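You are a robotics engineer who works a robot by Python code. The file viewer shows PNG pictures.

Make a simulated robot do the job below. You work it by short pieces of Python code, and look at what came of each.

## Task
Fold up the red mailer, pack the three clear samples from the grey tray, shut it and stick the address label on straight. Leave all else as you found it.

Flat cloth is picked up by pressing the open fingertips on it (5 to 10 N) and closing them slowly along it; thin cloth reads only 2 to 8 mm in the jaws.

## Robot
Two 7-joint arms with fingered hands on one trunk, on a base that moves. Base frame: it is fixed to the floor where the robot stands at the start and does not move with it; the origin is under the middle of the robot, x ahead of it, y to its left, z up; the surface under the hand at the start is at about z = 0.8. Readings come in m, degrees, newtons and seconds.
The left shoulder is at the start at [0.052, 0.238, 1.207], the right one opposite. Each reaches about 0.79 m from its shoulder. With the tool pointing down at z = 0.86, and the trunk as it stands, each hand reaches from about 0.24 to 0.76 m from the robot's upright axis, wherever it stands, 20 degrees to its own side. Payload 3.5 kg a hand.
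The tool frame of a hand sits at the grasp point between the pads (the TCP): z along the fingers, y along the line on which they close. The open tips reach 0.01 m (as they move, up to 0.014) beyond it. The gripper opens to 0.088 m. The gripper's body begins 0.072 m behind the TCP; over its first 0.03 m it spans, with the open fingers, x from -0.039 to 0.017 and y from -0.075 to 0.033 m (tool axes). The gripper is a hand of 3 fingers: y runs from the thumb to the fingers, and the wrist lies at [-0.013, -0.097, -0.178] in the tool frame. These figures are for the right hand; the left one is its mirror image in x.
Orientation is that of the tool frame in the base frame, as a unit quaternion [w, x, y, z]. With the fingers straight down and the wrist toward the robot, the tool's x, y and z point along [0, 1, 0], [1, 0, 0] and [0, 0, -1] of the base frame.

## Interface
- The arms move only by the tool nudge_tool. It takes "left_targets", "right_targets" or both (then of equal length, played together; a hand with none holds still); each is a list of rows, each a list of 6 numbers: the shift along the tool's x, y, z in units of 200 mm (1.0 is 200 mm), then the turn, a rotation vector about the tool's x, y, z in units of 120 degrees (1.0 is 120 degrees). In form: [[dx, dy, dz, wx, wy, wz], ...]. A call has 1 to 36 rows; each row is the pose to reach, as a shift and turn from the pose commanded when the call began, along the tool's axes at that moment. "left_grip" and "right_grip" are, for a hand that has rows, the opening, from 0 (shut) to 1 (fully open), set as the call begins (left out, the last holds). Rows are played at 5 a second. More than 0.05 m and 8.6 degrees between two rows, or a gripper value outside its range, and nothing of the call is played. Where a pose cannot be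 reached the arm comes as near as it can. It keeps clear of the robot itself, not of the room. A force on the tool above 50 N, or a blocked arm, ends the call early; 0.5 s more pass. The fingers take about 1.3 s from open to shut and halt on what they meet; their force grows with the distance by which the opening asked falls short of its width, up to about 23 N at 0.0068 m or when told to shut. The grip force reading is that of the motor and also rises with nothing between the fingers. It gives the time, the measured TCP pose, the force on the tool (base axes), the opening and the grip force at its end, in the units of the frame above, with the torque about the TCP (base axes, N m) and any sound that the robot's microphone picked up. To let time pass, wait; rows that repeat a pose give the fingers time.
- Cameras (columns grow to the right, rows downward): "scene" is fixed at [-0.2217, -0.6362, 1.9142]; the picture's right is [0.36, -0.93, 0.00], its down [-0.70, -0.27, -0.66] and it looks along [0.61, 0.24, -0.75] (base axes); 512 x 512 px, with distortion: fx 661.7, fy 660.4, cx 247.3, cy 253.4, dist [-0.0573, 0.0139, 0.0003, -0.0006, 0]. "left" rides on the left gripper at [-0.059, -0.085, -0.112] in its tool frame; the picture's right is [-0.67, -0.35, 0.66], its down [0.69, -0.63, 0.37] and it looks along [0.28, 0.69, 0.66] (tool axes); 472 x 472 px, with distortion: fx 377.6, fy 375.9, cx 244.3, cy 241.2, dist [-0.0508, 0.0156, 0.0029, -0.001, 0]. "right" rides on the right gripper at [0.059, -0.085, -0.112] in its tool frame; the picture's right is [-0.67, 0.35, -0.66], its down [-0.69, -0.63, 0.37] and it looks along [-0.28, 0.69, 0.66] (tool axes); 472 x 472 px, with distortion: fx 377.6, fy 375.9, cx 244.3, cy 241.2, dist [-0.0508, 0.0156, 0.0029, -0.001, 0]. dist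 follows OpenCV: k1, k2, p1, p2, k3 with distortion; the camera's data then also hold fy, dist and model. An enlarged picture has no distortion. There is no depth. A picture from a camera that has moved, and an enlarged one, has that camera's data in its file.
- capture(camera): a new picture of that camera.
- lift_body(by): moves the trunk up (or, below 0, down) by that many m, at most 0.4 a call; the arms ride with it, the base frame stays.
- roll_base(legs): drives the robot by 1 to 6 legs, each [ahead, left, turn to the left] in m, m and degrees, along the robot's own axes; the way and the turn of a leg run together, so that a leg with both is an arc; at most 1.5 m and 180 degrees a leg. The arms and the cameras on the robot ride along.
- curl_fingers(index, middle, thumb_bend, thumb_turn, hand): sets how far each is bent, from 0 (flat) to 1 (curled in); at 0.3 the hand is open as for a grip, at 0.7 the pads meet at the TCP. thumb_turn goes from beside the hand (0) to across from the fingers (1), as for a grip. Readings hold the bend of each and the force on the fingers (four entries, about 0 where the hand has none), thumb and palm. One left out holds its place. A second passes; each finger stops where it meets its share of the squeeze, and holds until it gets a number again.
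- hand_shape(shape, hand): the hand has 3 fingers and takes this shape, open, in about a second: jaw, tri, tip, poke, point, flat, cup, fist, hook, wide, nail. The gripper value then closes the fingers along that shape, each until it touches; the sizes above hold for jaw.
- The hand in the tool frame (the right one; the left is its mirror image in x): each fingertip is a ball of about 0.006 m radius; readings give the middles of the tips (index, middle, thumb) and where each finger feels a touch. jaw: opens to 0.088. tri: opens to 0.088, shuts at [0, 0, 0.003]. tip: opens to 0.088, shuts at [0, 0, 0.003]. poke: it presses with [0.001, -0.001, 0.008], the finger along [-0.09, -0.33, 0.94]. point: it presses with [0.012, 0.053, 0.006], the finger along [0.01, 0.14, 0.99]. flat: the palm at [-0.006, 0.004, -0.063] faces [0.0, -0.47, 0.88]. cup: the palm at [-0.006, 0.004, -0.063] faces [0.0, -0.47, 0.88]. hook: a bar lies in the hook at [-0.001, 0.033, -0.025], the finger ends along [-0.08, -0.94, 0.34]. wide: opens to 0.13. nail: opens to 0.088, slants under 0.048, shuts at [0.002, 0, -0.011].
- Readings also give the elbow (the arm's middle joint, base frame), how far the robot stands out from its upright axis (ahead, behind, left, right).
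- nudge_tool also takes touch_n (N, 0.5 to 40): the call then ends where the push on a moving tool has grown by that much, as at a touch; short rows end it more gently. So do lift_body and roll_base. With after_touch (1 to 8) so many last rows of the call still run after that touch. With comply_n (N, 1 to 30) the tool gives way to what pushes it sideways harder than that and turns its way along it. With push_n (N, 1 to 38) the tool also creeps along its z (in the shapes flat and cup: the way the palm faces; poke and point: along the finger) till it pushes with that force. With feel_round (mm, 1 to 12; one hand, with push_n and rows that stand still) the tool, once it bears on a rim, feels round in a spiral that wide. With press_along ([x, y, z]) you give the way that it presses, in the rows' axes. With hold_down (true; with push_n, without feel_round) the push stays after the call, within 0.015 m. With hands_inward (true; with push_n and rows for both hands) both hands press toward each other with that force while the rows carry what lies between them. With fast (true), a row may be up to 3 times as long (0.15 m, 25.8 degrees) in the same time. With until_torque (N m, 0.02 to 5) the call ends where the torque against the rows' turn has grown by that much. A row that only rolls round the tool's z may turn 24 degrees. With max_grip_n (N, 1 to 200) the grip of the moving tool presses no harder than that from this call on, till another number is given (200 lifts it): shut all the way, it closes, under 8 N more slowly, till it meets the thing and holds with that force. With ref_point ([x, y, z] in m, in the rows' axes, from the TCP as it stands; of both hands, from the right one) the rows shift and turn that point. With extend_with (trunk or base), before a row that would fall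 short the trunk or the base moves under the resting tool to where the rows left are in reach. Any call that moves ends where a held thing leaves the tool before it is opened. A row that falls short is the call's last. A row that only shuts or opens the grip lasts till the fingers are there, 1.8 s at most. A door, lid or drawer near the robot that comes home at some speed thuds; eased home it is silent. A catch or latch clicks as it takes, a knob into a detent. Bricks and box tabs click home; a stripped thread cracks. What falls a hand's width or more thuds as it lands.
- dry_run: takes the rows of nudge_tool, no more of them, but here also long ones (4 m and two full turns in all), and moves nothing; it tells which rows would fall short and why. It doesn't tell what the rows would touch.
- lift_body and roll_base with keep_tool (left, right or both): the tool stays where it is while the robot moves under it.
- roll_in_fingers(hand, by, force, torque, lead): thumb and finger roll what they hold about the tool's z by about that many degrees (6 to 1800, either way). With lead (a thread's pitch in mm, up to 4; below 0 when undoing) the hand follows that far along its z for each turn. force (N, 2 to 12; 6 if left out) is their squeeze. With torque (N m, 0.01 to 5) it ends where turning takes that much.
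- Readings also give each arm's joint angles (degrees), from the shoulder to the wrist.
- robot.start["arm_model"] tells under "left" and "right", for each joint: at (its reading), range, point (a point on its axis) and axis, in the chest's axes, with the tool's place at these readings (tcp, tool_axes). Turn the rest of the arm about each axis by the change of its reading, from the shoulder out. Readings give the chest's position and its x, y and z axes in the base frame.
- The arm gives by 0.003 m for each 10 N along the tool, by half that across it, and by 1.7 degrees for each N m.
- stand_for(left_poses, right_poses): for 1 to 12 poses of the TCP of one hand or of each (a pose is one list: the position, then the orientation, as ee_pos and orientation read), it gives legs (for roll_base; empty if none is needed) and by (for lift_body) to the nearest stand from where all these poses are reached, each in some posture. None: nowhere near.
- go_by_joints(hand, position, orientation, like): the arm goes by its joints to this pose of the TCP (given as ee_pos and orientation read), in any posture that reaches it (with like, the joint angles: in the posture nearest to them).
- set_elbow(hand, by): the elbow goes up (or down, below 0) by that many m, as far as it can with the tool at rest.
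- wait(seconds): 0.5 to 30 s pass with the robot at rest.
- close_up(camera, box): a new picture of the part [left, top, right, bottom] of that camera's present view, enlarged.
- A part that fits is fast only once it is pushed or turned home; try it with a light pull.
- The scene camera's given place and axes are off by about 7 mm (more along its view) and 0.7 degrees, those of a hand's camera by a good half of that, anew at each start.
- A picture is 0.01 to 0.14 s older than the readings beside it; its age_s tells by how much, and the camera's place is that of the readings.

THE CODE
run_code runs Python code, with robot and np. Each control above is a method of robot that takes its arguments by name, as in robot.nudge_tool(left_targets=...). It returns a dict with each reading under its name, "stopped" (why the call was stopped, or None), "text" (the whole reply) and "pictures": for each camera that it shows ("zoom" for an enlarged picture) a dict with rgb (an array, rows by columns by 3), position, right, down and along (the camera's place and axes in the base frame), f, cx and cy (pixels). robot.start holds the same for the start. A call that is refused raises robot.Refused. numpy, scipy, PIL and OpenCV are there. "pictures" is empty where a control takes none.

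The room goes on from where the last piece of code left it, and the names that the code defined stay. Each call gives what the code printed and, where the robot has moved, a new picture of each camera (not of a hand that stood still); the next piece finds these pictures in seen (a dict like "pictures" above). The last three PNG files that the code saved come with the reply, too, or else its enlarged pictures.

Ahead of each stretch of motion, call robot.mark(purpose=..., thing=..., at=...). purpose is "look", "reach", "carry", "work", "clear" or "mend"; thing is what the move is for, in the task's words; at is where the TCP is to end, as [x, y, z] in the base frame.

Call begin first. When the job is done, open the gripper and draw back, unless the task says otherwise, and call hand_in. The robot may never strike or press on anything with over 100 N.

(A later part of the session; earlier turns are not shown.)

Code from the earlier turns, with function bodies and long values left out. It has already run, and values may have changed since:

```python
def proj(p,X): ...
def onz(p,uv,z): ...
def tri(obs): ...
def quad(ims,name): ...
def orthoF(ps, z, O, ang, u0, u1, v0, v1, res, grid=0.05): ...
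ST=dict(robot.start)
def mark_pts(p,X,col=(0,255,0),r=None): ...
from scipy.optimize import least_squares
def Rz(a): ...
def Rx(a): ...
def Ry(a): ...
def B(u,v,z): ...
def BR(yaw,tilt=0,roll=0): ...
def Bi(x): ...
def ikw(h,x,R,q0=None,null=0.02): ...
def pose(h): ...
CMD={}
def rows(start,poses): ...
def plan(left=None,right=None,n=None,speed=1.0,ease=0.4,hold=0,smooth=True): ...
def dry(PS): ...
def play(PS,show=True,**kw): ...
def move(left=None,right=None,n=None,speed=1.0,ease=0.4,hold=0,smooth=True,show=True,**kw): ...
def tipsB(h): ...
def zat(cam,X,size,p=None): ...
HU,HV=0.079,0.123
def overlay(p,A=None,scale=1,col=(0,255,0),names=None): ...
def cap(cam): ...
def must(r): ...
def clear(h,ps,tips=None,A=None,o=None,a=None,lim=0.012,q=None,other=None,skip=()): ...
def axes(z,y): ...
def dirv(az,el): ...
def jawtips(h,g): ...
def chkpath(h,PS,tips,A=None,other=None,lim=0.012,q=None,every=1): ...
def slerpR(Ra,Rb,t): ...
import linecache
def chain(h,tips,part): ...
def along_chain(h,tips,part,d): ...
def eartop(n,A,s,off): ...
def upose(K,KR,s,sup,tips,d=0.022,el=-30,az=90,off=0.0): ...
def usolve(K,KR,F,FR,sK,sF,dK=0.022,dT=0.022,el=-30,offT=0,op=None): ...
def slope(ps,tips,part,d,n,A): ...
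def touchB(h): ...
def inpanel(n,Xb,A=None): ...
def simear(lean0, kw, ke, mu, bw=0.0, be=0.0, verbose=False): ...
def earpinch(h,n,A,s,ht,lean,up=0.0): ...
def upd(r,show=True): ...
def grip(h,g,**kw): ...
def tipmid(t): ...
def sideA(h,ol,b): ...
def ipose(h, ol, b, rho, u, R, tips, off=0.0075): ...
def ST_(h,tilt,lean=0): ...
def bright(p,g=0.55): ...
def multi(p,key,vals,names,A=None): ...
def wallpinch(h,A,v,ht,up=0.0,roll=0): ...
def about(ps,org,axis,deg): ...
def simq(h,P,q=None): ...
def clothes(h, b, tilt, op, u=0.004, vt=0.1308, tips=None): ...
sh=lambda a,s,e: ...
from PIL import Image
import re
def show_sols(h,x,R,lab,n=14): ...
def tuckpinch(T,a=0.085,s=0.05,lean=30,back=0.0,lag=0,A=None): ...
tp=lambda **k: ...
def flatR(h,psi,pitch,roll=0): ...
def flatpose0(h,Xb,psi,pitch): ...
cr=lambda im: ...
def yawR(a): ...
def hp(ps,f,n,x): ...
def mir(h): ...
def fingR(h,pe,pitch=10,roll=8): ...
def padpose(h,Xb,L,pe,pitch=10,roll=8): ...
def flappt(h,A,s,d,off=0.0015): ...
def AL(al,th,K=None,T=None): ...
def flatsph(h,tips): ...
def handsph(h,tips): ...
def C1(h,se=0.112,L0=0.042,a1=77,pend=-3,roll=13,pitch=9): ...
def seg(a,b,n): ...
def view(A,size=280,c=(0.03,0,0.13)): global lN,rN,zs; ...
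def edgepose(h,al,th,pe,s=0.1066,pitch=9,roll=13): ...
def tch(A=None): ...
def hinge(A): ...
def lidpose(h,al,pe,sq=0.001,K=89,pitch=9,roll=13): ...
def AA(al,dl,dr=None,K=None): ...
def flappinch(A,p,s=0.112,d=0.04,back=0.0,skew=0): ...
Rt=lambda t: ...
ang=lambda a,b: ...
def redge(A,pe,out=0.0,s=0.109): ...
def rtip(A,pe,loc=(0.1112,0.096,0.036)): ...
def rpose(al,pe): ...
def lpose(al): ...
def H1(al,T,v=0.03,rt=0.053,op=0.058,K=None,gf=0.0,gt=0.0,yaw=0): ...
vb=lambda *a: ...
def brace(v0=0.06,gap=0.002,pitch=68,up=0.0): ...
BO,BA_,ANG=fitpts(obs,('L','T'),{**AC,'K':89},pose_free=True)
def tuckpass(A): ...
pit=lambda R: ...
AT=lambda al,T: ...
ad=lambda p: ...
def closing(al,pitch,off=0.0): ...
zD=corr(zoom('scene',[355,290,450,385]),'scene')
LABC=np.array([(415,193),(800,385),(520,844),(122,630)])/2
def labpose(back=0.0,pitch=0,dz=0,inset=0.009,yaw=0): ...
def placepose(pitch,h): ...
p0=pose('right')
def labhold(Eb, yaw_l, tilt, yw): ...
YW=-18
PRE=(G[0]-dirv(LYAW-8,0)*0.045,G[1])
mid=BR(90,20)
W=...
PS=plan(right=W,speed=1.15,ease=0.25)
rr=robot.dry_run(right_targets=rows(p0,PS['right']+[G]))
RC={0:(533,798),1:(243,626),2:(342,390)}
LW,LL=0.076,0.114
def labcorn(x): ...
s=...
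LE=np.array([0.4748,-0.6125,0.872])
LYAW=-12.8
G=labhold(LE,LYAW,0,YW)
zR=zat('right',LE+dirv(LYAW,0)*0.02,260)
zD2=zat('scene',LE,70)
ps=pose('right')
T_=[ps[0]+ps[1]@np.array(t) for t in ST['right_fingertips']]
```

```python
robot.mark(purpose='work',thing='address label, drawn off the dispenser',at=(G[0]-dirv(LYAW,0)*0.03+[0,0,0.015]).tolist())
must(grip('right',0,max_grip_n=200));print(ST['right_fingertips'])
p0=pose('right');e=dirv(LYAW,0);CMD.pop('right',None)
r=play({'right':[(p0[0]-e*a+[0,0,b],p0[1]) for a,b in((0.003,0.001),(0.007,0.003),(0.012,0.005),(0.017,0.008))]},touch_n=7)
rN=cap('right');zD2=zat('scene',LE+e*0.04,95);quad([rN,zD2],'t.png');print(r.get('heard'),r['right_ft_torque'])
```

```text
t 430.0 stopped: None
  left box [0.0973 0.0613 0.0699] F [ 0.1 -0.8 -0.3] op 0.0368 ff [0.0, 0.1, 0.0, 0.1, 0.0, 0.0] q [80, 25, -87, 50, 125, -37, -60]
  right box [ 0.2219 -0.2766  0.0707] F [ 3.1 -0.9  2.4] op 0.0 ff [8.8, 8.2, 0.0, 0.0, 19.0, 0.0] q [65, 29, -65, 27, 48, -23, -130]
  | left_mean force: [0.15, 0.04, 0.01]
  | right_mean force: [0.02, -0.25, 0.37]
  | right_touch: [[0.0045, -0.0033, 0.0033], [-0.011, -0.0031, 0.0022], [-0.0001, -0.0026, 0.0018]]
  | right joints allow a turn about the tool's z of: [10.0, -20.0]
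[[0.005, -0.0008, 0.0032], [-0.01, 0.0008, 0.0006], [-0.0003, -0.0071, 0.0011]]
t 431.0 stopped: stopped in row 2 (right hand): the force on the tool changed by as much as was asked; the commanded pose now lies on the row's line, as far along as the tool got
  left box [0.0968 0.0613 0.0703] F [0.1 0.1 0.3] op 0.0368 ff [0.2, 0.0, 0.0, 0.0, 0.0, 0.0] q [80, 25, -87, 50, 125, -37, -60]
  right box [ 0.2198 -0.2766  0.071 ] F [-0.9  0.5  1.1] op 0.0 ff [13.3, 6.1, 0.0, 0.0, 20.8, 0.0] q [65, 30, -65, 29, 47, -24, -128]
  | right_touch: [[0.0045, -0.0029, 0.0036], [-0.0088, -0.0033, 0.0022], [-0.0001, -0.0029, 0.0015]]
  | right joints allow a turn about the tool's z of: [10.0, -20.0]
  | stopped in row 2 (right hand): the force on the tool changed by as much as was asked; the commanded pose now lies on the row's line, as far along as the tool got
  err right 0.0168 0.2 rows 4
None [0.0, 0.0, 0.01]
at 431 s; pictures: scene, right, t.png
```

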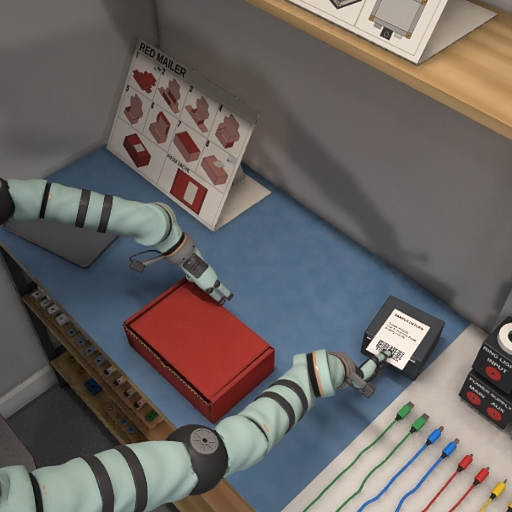

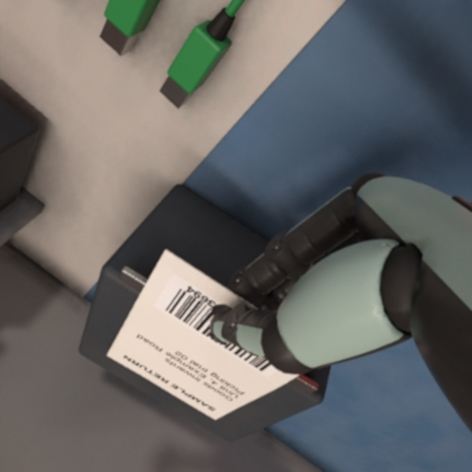

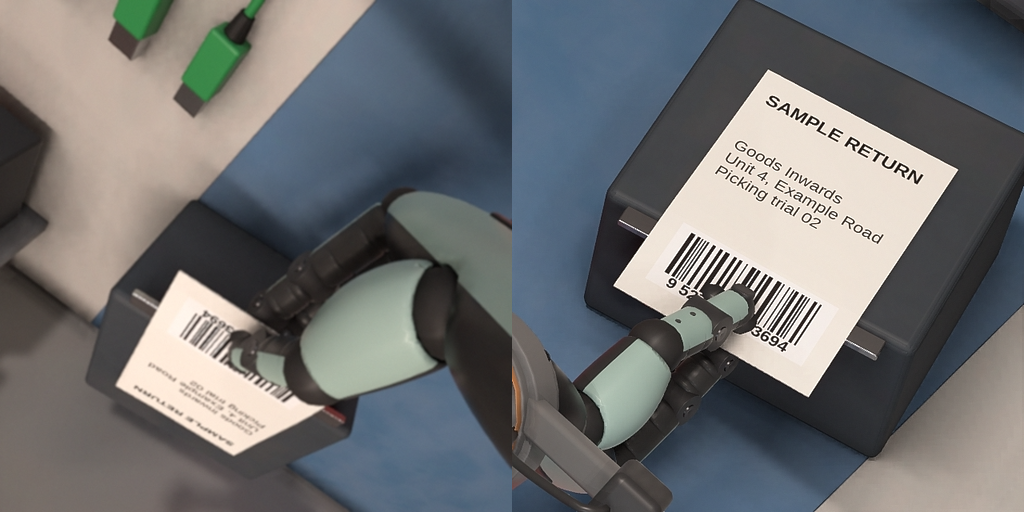

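```python
p0=pose('right');CMD.pop('right',None)
r=play({'right':[(p0[0]-e*a+[0,0,b],p0[1]) for a,b in((0.004,0.003),(0.009,0.007),(0.016,0.013),(0.024,0.02))]},touch_n=10)
rN=cap('right');zD2=zat('scene',LE+e*0.025+[0,0,0.01],100);zR=zat('right',pose('right')[0]+e*0.04,260);quad([zR,zD2],'t.png');print(r.get('heard'),r['right_ft_torque'],ST['right_fingertips'])
```

```text
t 433.3 stopped: None
  left box [0.0969 0.0613 0.0701] F [ 0.6  0.2 -0.7] op 0.0368 ff [0.0, 0.1, 0.1, 0.1, 0.0, 0.0] q [80, 25, -87, 50, 125, -37, -60]
  right box [ 0.195  -0.2787  0.0917] F [-0.5  0.2  0.1] op 0.0 ff [13.0, 8.4, 0.0, 0.1, 21.4, 0.0] q [59, 41, -61, 53, 38, -37, -113]
  | right_touch: [[0.005, -0.0025, 0.0038], [-0.0073, -0.0033, 0.0015], [-0.0002, -0.0035, 0.0015]]
  | right joints allow a turn about the tool's z of: [20.0, -60.0]
  err right 0.0027 0.2 rows 4
None [0.02, 0.0, 0.01] [[0.005, -0.0008, 0.0032], [-0.0085, 0.0002, 0.0024], [0.0002, -0.0072, 0.0012]]
at 433 s; pictures: scene, right, t.png
```

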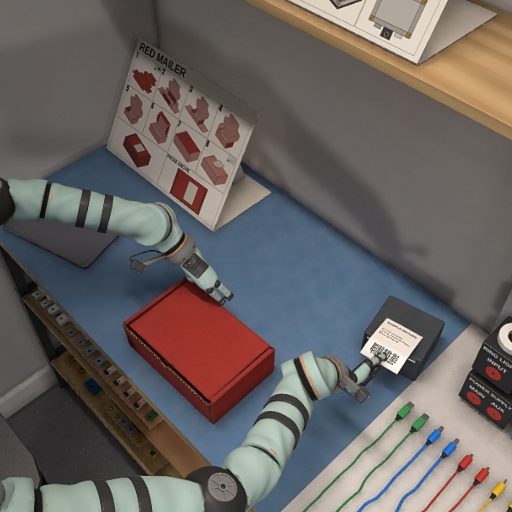

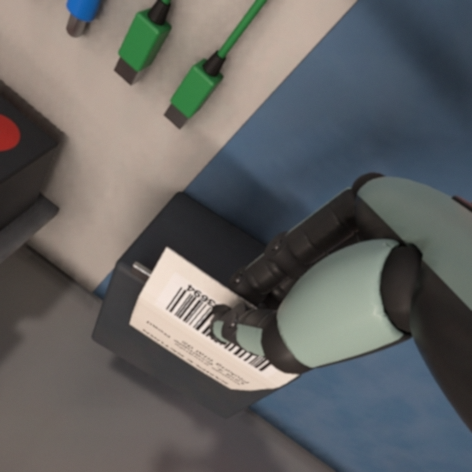

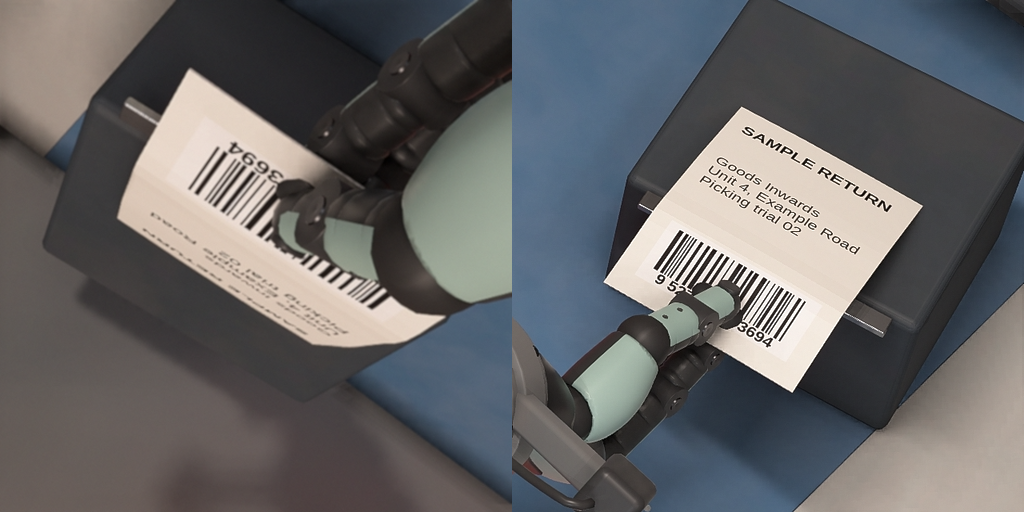

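```python
p0=pose('right');CMD.pop('right',None)
HV=labhold(B(-0.052,-0.0195,0.15),BA_,6,YW)
W=[(p0[0]-e*0.02+[0,0,0.035],p0[1]),(B(0.07,-0.19,0.158),slerpR(p0[1],HV[1],0.5)),(B(-0.025,-0.07,0.16),HV[1]),HV]
PS=plan(right=W,speed=0.75,ease=0.7);print(len(PS['right']))
chkpath('right',PS['right'],np.array(ST['right_fingertips']),lim=0.03,every=2,other=('left',pose('left'),None));rr=dry(PS)
if 'short' not in rr['text']:
    robot.mark(purpose='carry',thing='address label',at=B(-0.044,-0.0195,0.105).tolist())
    r=play(PS)
    zs=zat('scene',B(0,0,0.1),150);zR=zat('right',B(0,-0.02,0.135),300);lN=cap('left')
    Image.fromarray(zs['rgb']).resize((1024,1024),Image.LANCZOS).save('o1.png');quad([zR,lN],'o2.png')
```

```text
14
Traceback (most recent call last):
  File "code232", line 5, in <module>
    chkpath('right',PS['right'],np.array(ST['right_fingertips']),lim=0.03,every=2,other=('left',pose('left'),None));rr=dry(PS)
    ~~~~~~~^^^^^^^^^^^^^^^^^^^^^^^^^^^^^^^^^^^^^^^^^^^^^^^^^^^^^^^^^^^^^^^^^^^^^^^^^^^^^^^^^^^^^^^^^^^^^^^^^^^^^^^^
  File "code85", line 10, in chkpath
    if i%every==0 or i==len(PS)-1: print(i,Bi(ps[0]).round(3),q.round().astype(int),round(e,3),clear(h,ps,tips,A,q=q,other=other,lim=lim))
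                                                                                               ~~~~~^^^^^^^^^^^^^^^^^^^^^^^^^^^^^^^^^^^^^
  File "code42", line 43, in clear
    for n,P in panels(ANG if A is None else A).items(): add(n,polydist(W3(P,o,a),X)-Rr)
               ~~~~~~^^^^^^^^^^^^^^^^^^^^^^^^^
  File "code27", line 11, in panels
    put('base',base,[(-HU,-HV),(HU,-HV),(HU,HV),(-HU,HV)])
                          ^^^
TypeError: bad operand type for unary -: 'tuple'
at 433 s; pictures: none, as the robot has not moved
```

```python
HOV=HV
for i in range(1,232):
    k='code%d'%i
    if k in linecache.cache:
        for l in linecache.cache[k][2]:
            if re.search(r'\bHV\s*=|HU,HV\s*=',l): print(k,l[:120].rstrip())
HV=0.123;print(HU)
chkpath('right',PS['right'],np.array(ST['right_fingertips']),lim=0.03,every=2,other=('left',pose('left'),None));rr=dry(PS)
if 'short' not in rr['text']:
    robot.mark(purpose='carry',thing='address label',at=B(-0.044,-0.0195,0.105).tolist())
    r=play(PS)
    zs=zat('scene',B(0,0,0.1),150);zR=zat('right',B(0,-0.02,0.135),300);lN=cap('left')
    Image.fromarray(zs['rgb']).resize((1024,1024),Image.LANCZOS).save('o1.png');quad([zR,lN],'o2.png')
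```

```text
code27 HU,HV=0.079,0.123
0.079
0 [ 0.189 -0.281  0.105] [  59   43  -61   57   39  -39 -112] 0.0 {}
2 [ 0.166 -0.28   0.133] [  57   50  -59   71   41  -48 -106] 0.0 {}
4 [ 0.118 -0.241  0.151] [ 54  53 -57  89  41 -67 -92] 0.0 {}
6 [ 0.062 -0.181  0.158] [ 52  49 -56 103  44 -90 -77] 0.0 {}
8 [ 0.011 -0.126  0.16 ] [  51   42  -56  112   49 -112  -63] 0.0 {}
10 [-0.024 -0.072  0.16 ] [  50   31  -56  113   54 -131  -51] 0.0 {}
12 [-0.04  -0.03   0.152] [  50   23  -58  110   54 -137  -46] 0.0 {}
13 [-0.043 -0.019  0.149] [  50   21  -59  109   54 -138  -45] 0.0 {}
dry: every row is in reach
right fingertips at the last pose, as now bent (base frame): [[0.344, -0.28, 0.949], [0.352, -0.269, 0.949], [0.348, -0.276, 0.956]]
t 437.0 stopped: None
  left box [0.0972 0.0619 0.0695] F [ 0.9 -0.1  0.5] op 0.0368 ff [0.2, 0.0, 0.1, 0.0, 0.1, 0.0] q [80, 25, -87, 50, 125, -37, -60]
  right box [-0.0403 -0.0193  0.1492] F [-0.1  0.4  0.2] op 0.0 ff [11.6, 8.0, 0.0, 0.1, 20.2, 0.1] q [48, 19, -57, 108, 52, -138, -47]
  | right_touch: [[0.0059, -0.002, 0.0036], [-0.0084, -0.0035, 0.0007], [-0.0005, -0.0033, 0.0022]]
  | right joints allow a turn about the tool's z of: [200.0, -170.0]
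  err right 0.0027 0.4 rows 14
at 437 s; pictures: scene, right, o1.png, o2.png
```

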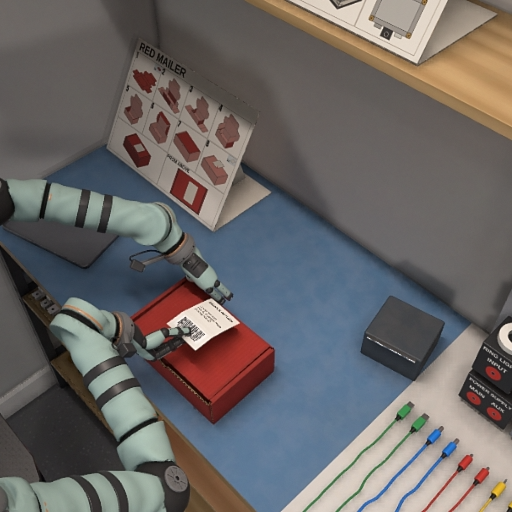

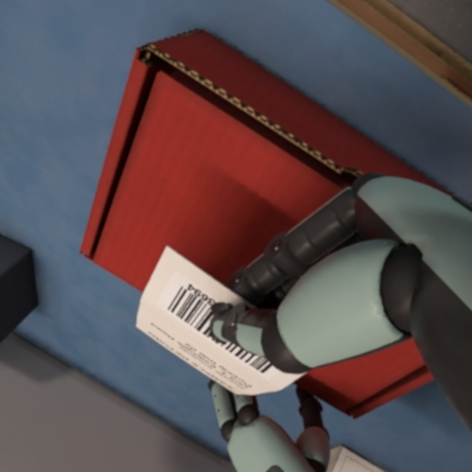

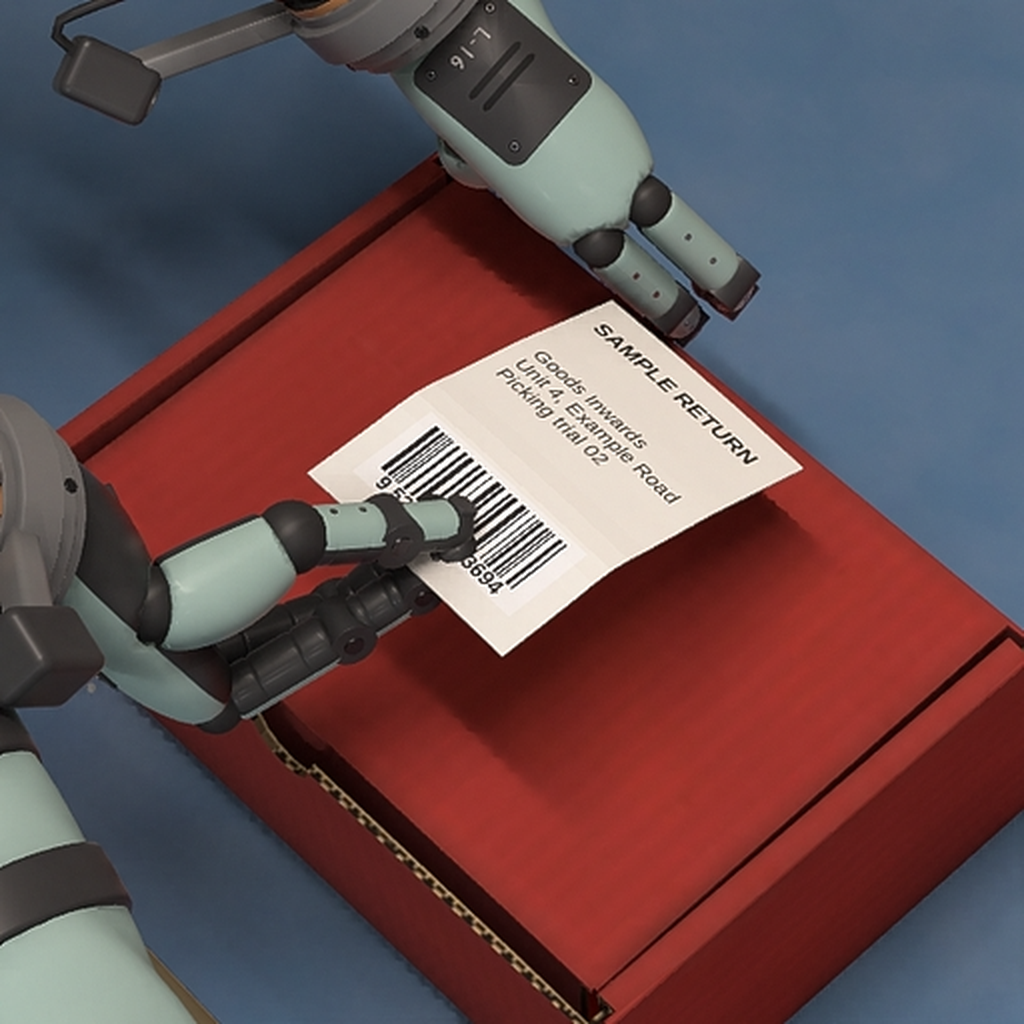

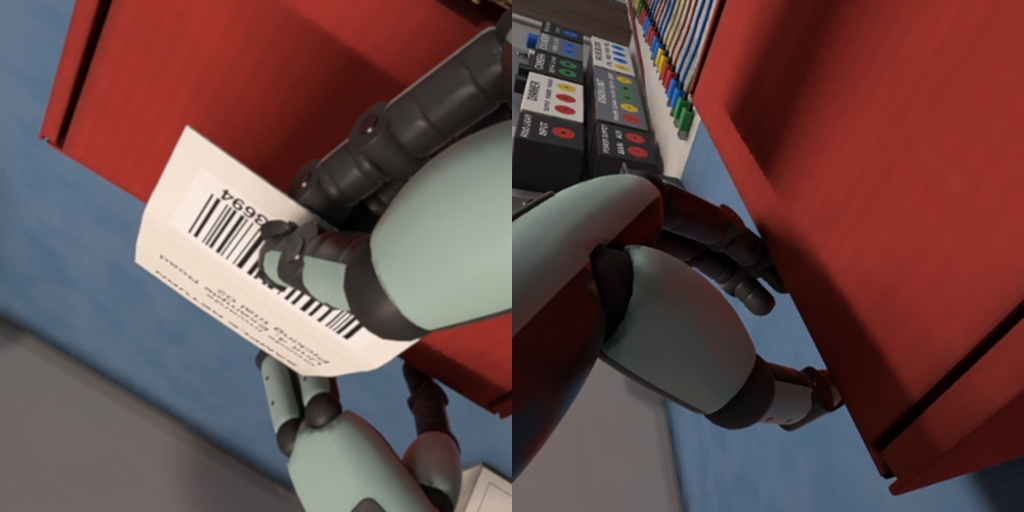

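```python
zb=zat('scene',B(0,0,0.07),190);rN=cap('right')
Image.fromarray(zb['rgb']).resize((1024,1024),Image.LANCZOS).save('t.png')
def labpts(x,k=0.038):
    R0=Rz(x[3])@Rx(x[4]);X=np.array(x[:3]);out=[]
    for L_,p in((0,0),(k,x[5]),((LL-k)/2,x[6]),((LL-k)/2,x[7])):
        X=X+R0@Ry(p)@np.array([L_,0,0]);out+=[X+R0@np.array([0,LW/2,0]),X+R0@np.array([0,-LW/2,0])]
    return np.array(out)
OB=[(zs,0,(308/2,472/2)),(zs,1,(502/2,657/2)),(zs,2,(425/2,386/2)),(zs,3,(613/2,572/2)),(zs,6,(611/2,300/2)),(zs,7,(803/2,467/2))]
k_=472/512;OBR=[(zR,1,(187*k_,126*k_)),(zR,3,(143*k_,208*k_)),(zR,7,(136*k_,262*k_)),(zR,6,(300*k_,376*k_)),(zR,2,(378*k_,368*k_))]
def fitlab(OB,OBR,x0,w=0.6):
    def res(x):
        P=labpts(x,x[8]);r=[]
        for p,i,uv in OB: r+=list((proj(p,P[i])[0]-uv)*np.linalg.norm(P[i]-p['position'])/p['f']*1000)
        for p,i,uv in OBR: r+=list(w*((proj(p,P[i])[0]-uv)*np.linalg.norm(P[i]-p['position'])/p['f']*1000-x[9:11]))
        return np.r_[r,(x[7]-x[6]-4)*0.1,(x[9:11]-[0.5,3])*0.5]
    s=least_squares(res,x0,x_scale=[.001]*3+[1]*5+[.001,1,1]);x=s.x
    print('near',Bi(x[:3]).round(4),'yaw',round(x[3]-BA_,2),'roll',x[4].round(1),'pitches',x[5:8].round(1),'k',x[8].round(4),x[9:].round(1),s.fun.round(1));P=labpts(x,x[8]);print([Bi(p).round(4).tolist() for p in P[[0,1,6,7]]]);return x
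xl=fitlab(OB,OBR,np.r_[B(-0.052,-0.02,0.15),BA_,0,5,20,25,0.038,0,0])
print(touchB('right'))
Image.fromarray(mark_pts(zR,labpts(xl,xl[8]))).resize((944,944),Image.LANCZOS).save('t2.png')
```

```text
near [-0.052  -0.0181  0.15  ] yaw -0.07 roll 4.3 pitches [ 3.3 18.5 23.5] k 0.0397 [1.2 4.8] [-0.2 -0.1 -0.2 -0.  -0.9  1.   0.7 -0.7  0.6 -0.2  0.2  0.6 -0.  -0.3
  0.5  0.3  0.1 -0.   0.5  0.4 -0.8  0.3  0.1  0.4  0.9]
[[-0.052, 0.0198, 0.1528], [-0.052, -0.056, 0.1472], [0.057, 0.0218, 0.124], [0.0569, -0.054, 0.1183]]
[array([-0.0385, -0.026 ,  0.151 ]), array([-0.0367, -0.0115,  0.1524]), array([-0.0377, -0.0195,  0.1523])]
at 437 s; pictures: t.png, t2.png
```

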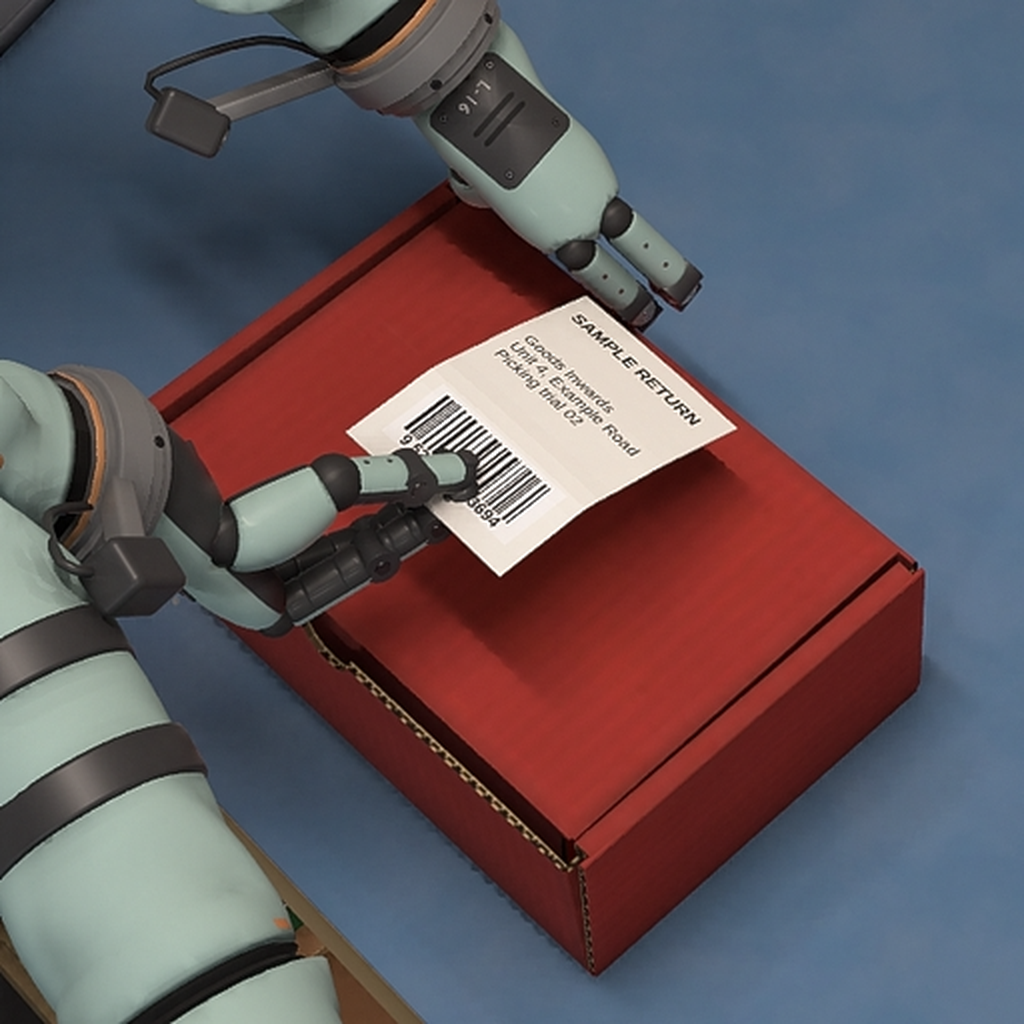

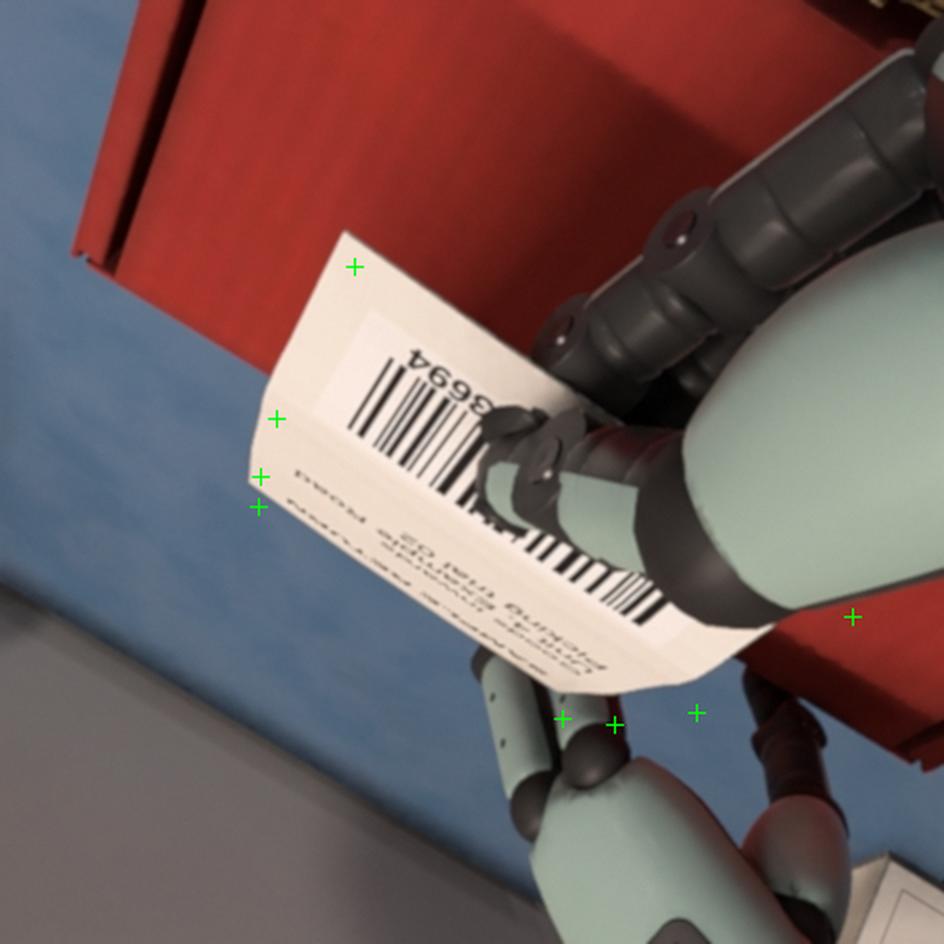

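```python
import inspect
zs=zat('scene',B(0.0,0,0.11),200)
P=labpts(xl,xl[8])
Image.fromarray(mark_pts(zs,P)).save('a1.png')
sc=cap('scene');Image.fromarray(sc['rgb']).resize((1024,1024),Image.LANCZOS).save('a2.png')
rN=cap('right');lN=cap('left')
quad([bright(lN,0.7),bright(rN,0.7)],'a3.png')
print(zs['rgb'].shape, ANG, tipsB('left').round(4), tipsB('right').round(4))
print(ST['text'])
```

```text
(512, 512, 3) {'F': 87, 'K': 89, 'L': 92.5, 'DL': 91, 'FL': 90, 'KL': 90, 'OL': 90, 'SL': 90, 'FR': 90, 'KR': 90, 'OR': 90, 'SR': 90, 'IL': 90, 'IR': 90, 'T': 88, 'DR': 91} [[0.0945 0.0381 0.0654]
 [0.1076 0.0382 0.0698]
 [0.0993 0.0882 0.0671]] [[-0.04   -0.0248  0.1478]
 [-0.0375 -0.0113  0.1491]
 [-0.0384 -0.0211  0.1556]]
time_s: 437.0
left_ee_pos: [0.5054, -0.2547, 0.8705]
left_orientation: [0.034, 0.965, -0.184, 0.182]
left_ft_force: [0.8, -0.5, 0.5]
left_ft_torque: [0.0, 0.01, -0.01]
left_opening: 0.0368
left_gripper_force: 0.1
left_shape: jaw
left_bend: [0.53, 0.54, 0.54, 1.0]
left_finger forces: [0.2, 0.0, 0.1, 0.0, 0.1, 0.0]
left_fingertips: [[-0.0047, 0.0238, 0.0025], [0.0091, 0.0241, 0.0032], [0.0018, -0.0262, 0.0033]]
left_joint angles: [80.3, 24.6, -86.9, 50.1, 125.4, -37.3, -59.8]
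left_elbow: [0.353, 0.0899, 1.141]
right_ee_pos: [0.347, -0.2748, 0.9502]
right_orientation: [0.268, -0.313, 0.671, -0.616]
right_ft_force: [0.1, 0.4, 0.2]
right_ft_torque: [0.04, 0.0, -0.04]
right_opening: 0.0
right_gripper_force: 23.2
right_shape: jaw
right_bend: [0.71, 0.72, 0.69, 1.0]
right_finger forces: [11.6, 8.0, 0.0, 0.1, 20.2, 0.1]
right_fingertips: [[0.0052, 0.0013, 0.0021], [-0.0084, -0.0001, 0.0002], [0.0014, -0.0066, 0.0017]]
right_touch: [[0.0059, -0.002, 0.0036], [-0.0084, -0.0035, 0.0007], [-0.0005, -0.0033, 0.0022]]
right_joint angles: [48.5, 19.4, -57.2, 108.3, 51.8, -138.0, -46.7]
right_elbow: [0.0529, -0.3707, 0.999]
right joints allow a turn about the tool's z of: [200.0, -170.0]
trunk travel left (down, up): [-0.276, 0.179]
robot x, y, heading: [-0.0744, -0.0011, -24.5]
stands out: [0.652, 0.257, 0.334, 0.343]
chest position: [-0.0739, -0.0009, 1.1984]
chest axes: [[0.9053, -0.4152, -0.0895], [0.4169, 0.909, -0.0001], [0.0814, -0.0372, 0.996]]
at 437 s; pictures: a1.png, a2.png, a3.png
```

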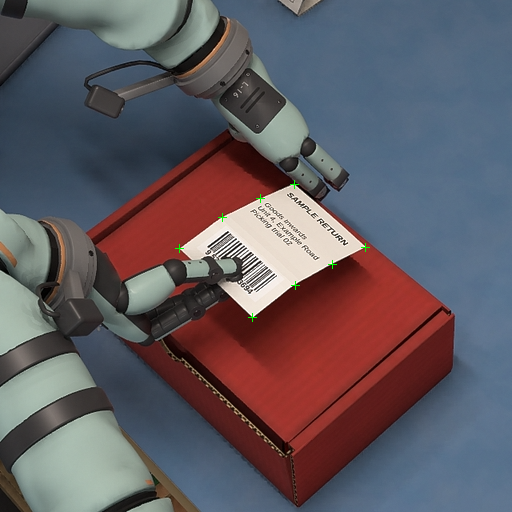

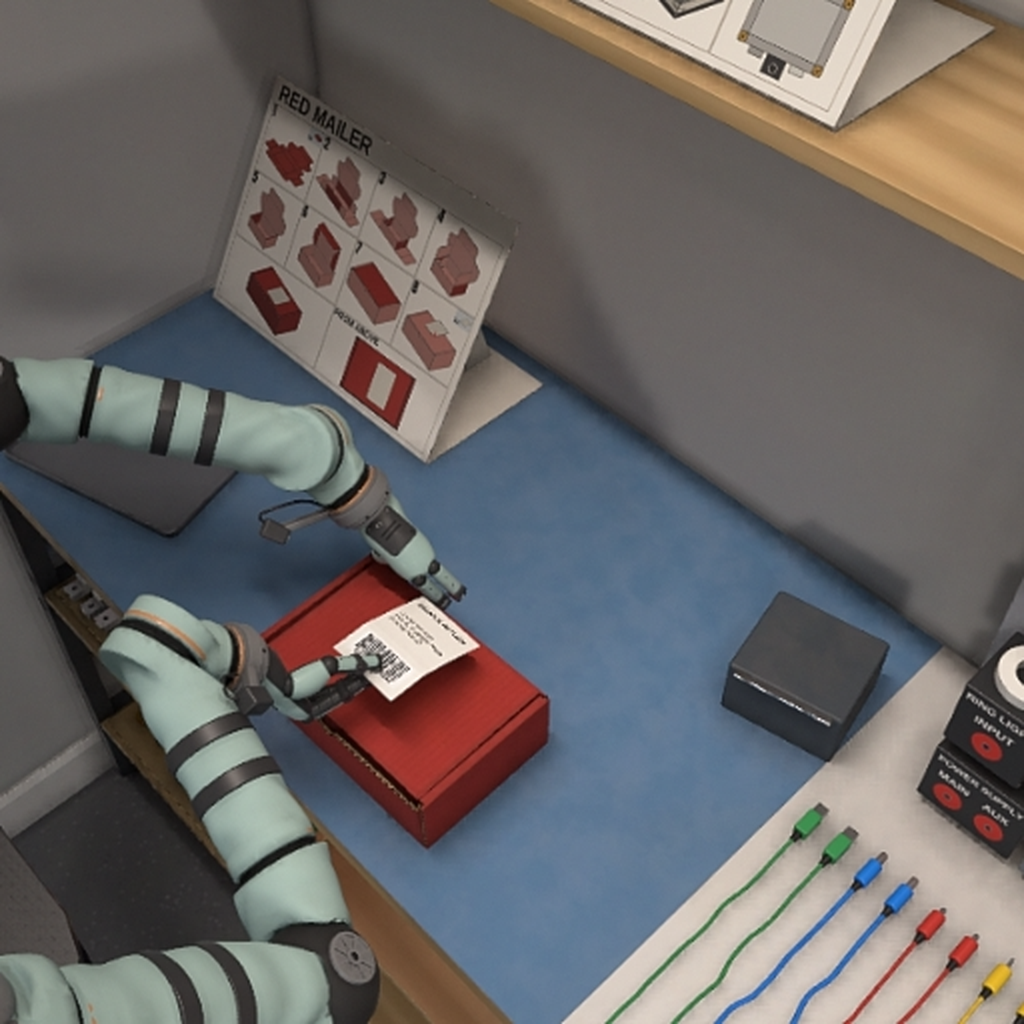

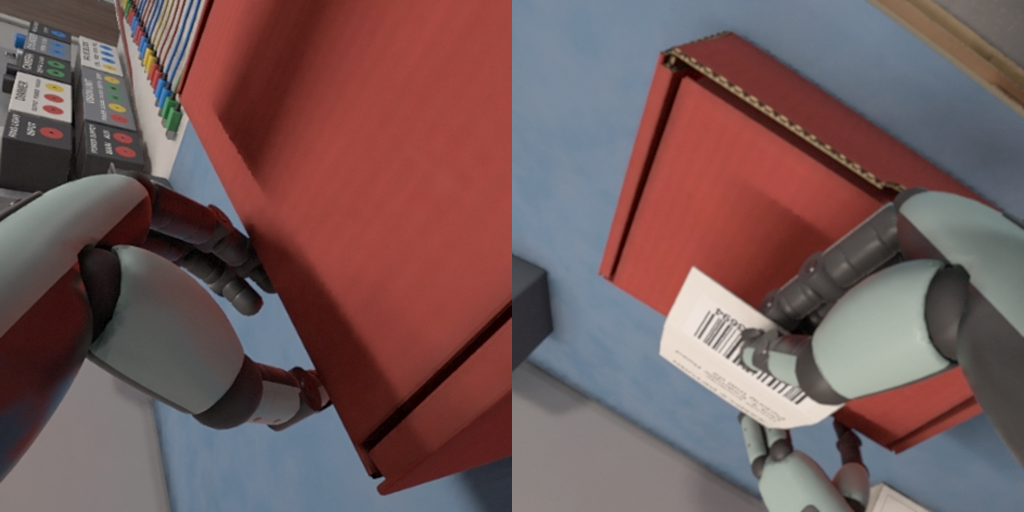

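```python
zA=zat('scene',B(0.0,-0.06,0.08),130);zB=zat('scene',B(0.0,0.07,0.08),130);zC=zat('scene',B(0,0,0.08),200)
im=orthoF([zC,zB,zA],BO[2]+0.081,BO,BA_,-0.11,0.11,-0.15,0.15,0.0003,grid=0.02);im.save('a1.png')
print(HU,HV,im.size)
zc=zat('scene',np.array([0.0,0,0])+onz(sc,[378/2,380/2],0.86)[0],70)
Image.fromarray(zc['rgb']).save('a2.png')
```

```text
0.079 0.123 (1000, 734)
at 437 s; pictures: a1.png, a2.png
```

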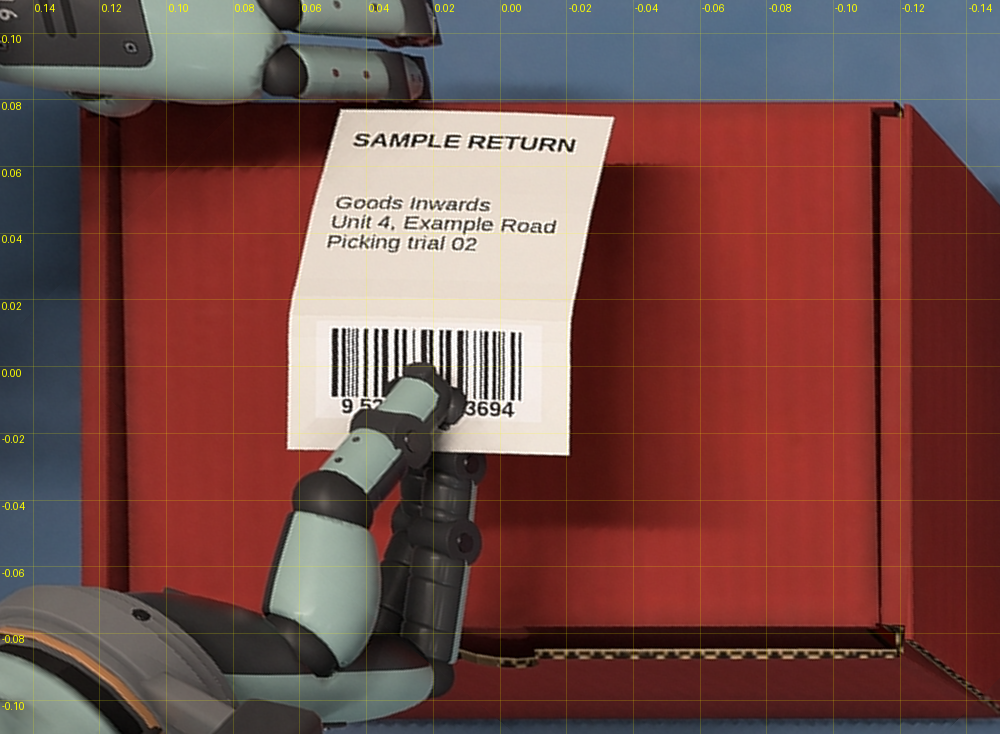

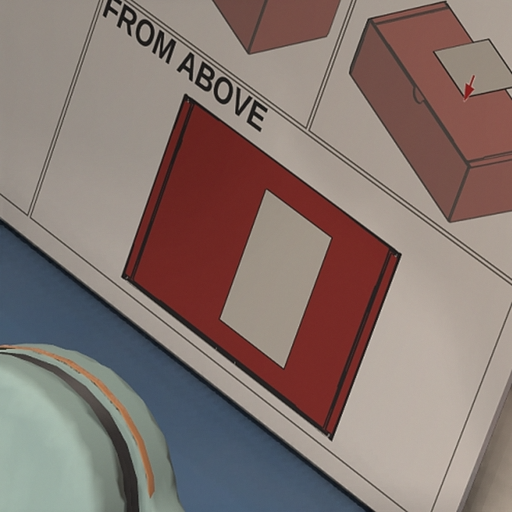

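```python
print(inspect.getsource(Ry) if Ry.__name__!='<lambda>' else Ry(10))
pR,RR=pose('right')
Rl0=Rz(xl[3])@Rx(xl[4])@Ry(xl[5]);E0=xl[:3].copy();K1=xl[8];K2=(LL-K1)/2
RELR=Rl0.T@RR;RELP=Rl0.T@(pR-E0)
print(RELP.round(4),RELR.round(3))
VC=-0.0183;UF=0.0565
lidz=lambda u:0.081-(0.079-u)*0.04
def handfor(th,a,b,gap=0.0,uf=None,vc=None):
    # held strip pitch th, middle a, far b (deg, far end down), far edge at uf, gap above lid
    uf=UF if uf is None else uf;vc=VC if vc is None else vc
    F=B(uf,vc,lidz(uf)+gap);R0=Rz(BA_)
    E=F-R0@Ry(b)@[K2,0,0]-R0@Ry(a)@[K2,0,0]-R0@Ry(th)@[K1,0,0]
    Rl=R0@Ry(th);return (E+Rl@RELP,Rl@RELR)
q=np.array(ST['right_joint angles'])
A0=dict(ANG);A0['L']=92.5
for th,a,b,g in[(15,29,34,0.015),(22,35,39,0.006),(22,35,39,0),(28,30,26,0),(34,24,13,0),(40,18,0,0),(42,16,-2,0)]:
    ps=handfor(th,a,b,g);q,e=ikw('right',*ps,q)
    print(th,a,b,Bi(ps[0]).round(4),round(pit(ps[1]),1),q.round(),round(e,4),clear('right',ps,np.array(ST['right_fingertips']),A0,q=q,lim=0.02))
print([ (j['range']) for j in robot.start['arm_model']['right']['joints']] if 'joints' in robot.start['arm_model']['right'] else robot.start['arm_model']['right'].keys())
```

```text
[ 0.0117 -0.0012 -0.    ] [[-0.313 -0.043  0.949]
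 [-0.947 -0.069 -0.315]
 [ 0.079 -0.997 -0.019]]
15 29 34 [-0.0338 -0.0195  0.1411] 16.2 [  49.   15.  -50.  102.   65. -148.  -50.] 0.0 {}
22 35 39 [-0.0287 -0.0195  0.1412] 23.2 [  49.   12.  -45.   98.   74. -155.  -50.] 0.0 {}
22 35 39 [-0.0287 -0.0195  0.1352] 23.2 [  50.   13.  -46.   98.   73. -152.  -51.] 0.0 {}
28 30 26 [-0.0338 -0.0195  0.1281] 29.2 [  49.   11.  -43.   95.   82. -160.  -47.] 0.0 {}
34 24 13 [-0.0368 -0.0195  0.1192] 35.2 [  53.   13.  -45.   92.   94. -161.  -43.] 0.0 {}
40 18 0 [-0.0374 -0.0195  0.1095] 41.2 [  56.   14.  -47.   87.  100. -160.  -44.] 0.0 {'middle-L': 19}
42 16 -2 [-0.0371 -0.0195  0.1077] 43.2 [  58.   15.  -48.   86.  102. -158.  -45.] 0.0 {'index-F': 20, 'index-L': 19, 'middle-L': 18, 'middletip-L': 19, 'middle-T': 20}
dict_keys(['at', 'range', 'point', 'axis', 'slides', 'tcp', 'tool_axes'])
at 437 s; pictures: none, as the robot has not moved
```

```python
print(robot.start['arm_model']['right']['range'],robot.start['arm_model']['left']['range'])
GL=0.38
tL=jawtips('left',GL);print(tL)
def lpress(u,gap=0.0,pitch=80,az=0,vc=None):
    vc=VC if vc is None else vc
    R=Rz(BA_)@axes(dirv(az,-pitch),dirv(az-90,0));t=tL@R.T
    c=(t[:2].mean(0)+t[2])/2
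    p=B(u,vc,lidz(u)+gap+0.006)-np.array([c[0],c[1],t[:,2].min()]);return (p,R)
psR=handfor(40,18,0)
for pitch in(68,80,90):
    q=np.array(ST['left_joint angles'])
    for u,g in[(0.07,0.04),(0.04,0.02),(0.04,0),(0.0,0),(-0.04,0)]:
        ps=lpress(u,g,pitch);q,e=ikw('left',*ps,q)
        print(pitch,u,Bi(ps[0]).round(4),q.round(),round(e,4),clear('left',ps,tL,A0,q=q,lim=0.03,other=('right',psR,None) if u>0.02 else None,skip=('indextip','middletip','thumbtip')))
```

```text
[[-66.0, 170.0], [-23.0, 147.0], [-147.0, 147.0], [2.0, 144.0], [-164.0, 164.0], [-164.0, 164.0], [-172.0, 172.0]] [[-66.0, 170.0], [-23.0, 147.0], [-147.0, 147.0], [2.0, 144.0], [-164.0, 164.0], [-164.0, 164.0], [-172.0, 172.0]]
[[-0.005    0.02253  0.00281]
 [ 0.009    0.02272  0.003  ]
 [-0.      -0.02334  0.00224]]
68 0.07 [ 0.0681 -0.0187  0.1311] [ 91.  21. -93.  57. 121. -35. -43.] 0.0 {'wrist-other': 19, 'cam-other': 13, 'arm-other': 12}
68 0.04 [ 0.0381 -0.0187  0.1099] [  93.   23. -100.   66.  113.  -26.  -34.] 0.0 {'wrist-other': -10, 'cam-other': 0, 'arm-other': -8}
68 0.04 [ 0.0381 -0.0187  0.0899] [  90.   21. -100.   64.  112.  -25.  -35.] 0.0 {'index-L': 14, 'middle-L': 19, 'thumb-L': 14, 'wrist-other': -6, 'cam-other': 12, 'arm-other': -9}
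68 0.0 [-0.0019 -0.0187  0.0883] [ 100.   22. -115.   77.   95.  -12.  -12.] 0.0001 {'index-L': 13, 'middle-L': 19, 'thumb-L': 14}
68 -0.04 [-0.0419 -0.0187  0.0867] [  95.   27. -107.   88.   65.  -22.   17.] 0.0 {'index-L': 12, 'middle-L': 18, 'thumb-L': 13, 'index-T': 24, 'thumb-T': 26}
80 0.07 [ 0.0686 -0.0187  0.1303] [ 89.  12. -84.  36. 137. -57. -49.] 0.0 {'arm-other': 23}
80 0.04 [ 0.0386 -0.0187  0.1091] [ 87.  18. -88.  52. 130. -47. -43.] 0.0 {'wrist-other': 25, 'cam-other': 7, 'arm-other': 13}
80 0.04 [ 0.0386 -0.0187  0.0891] [ 85.  16. -87.  49. 129. -47. -45.] 0.0 {'index-L': 14, 'middle-L': 17, 'thumb-L': 14, 'wrist-other': 27, 'cam-other': 12, 'arm-other': 12}
80 0.0 [-0.0014 -0.0187  0.0875] [ 87.  23. -94.  66. 121. -37. -34.] 0.0 {'index-L': 14, 'middle-L': 17, 'thumb-L': 13}
80 -0.04 [-0.0414 -0.0187  0.0859] [  92.   26. -101.   79.  111.  -28.  -22.] 0.0 {'index-L': 13, 'middle-L': 16, 'thumb-L': 13, 'index-T': 27, 'thumb-T': 28}
90 0.07 [ 0.069  -0.0187  0.1296] [ 87.   7. -74.  23. 139. -72. -47.] 0.0168 {'arm-other': 21}
90 0.04 [ 0.039  -0.0187  0.1084] [ 85.   9. -75.  31. 136. -68. -45.] 0.0 {'cam-other': 23, 'arm-other': 14}
90 0.04 [ 0.039  -0.0187  0.0884] [ 83.   5. -73.  24. 135. -69. -49.] 0.0 {'index-L': 14, 'middle-L': 15, 'thumb-L': 14, 'cam-other': 24, 'arm-other': 8}
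90 0.0 [-0.001  -0.0187  0.0868] [ 81.  17. -79.  53. 127. -58. -35.] 0.0 {'index-L': 14, 'middle-L': 14, 'thumb-L': 13}
90 -0.04 [-0.041  -0.0187  0.0852] [ 81.  23. -84.  69. 120. -50. -26.] 0.0 {'index-L': 13, 'middle-L': 14, 'thumb-L': 12, 'index-T': 29}
at 437 s; pictures: none, as the robot has not moved
```

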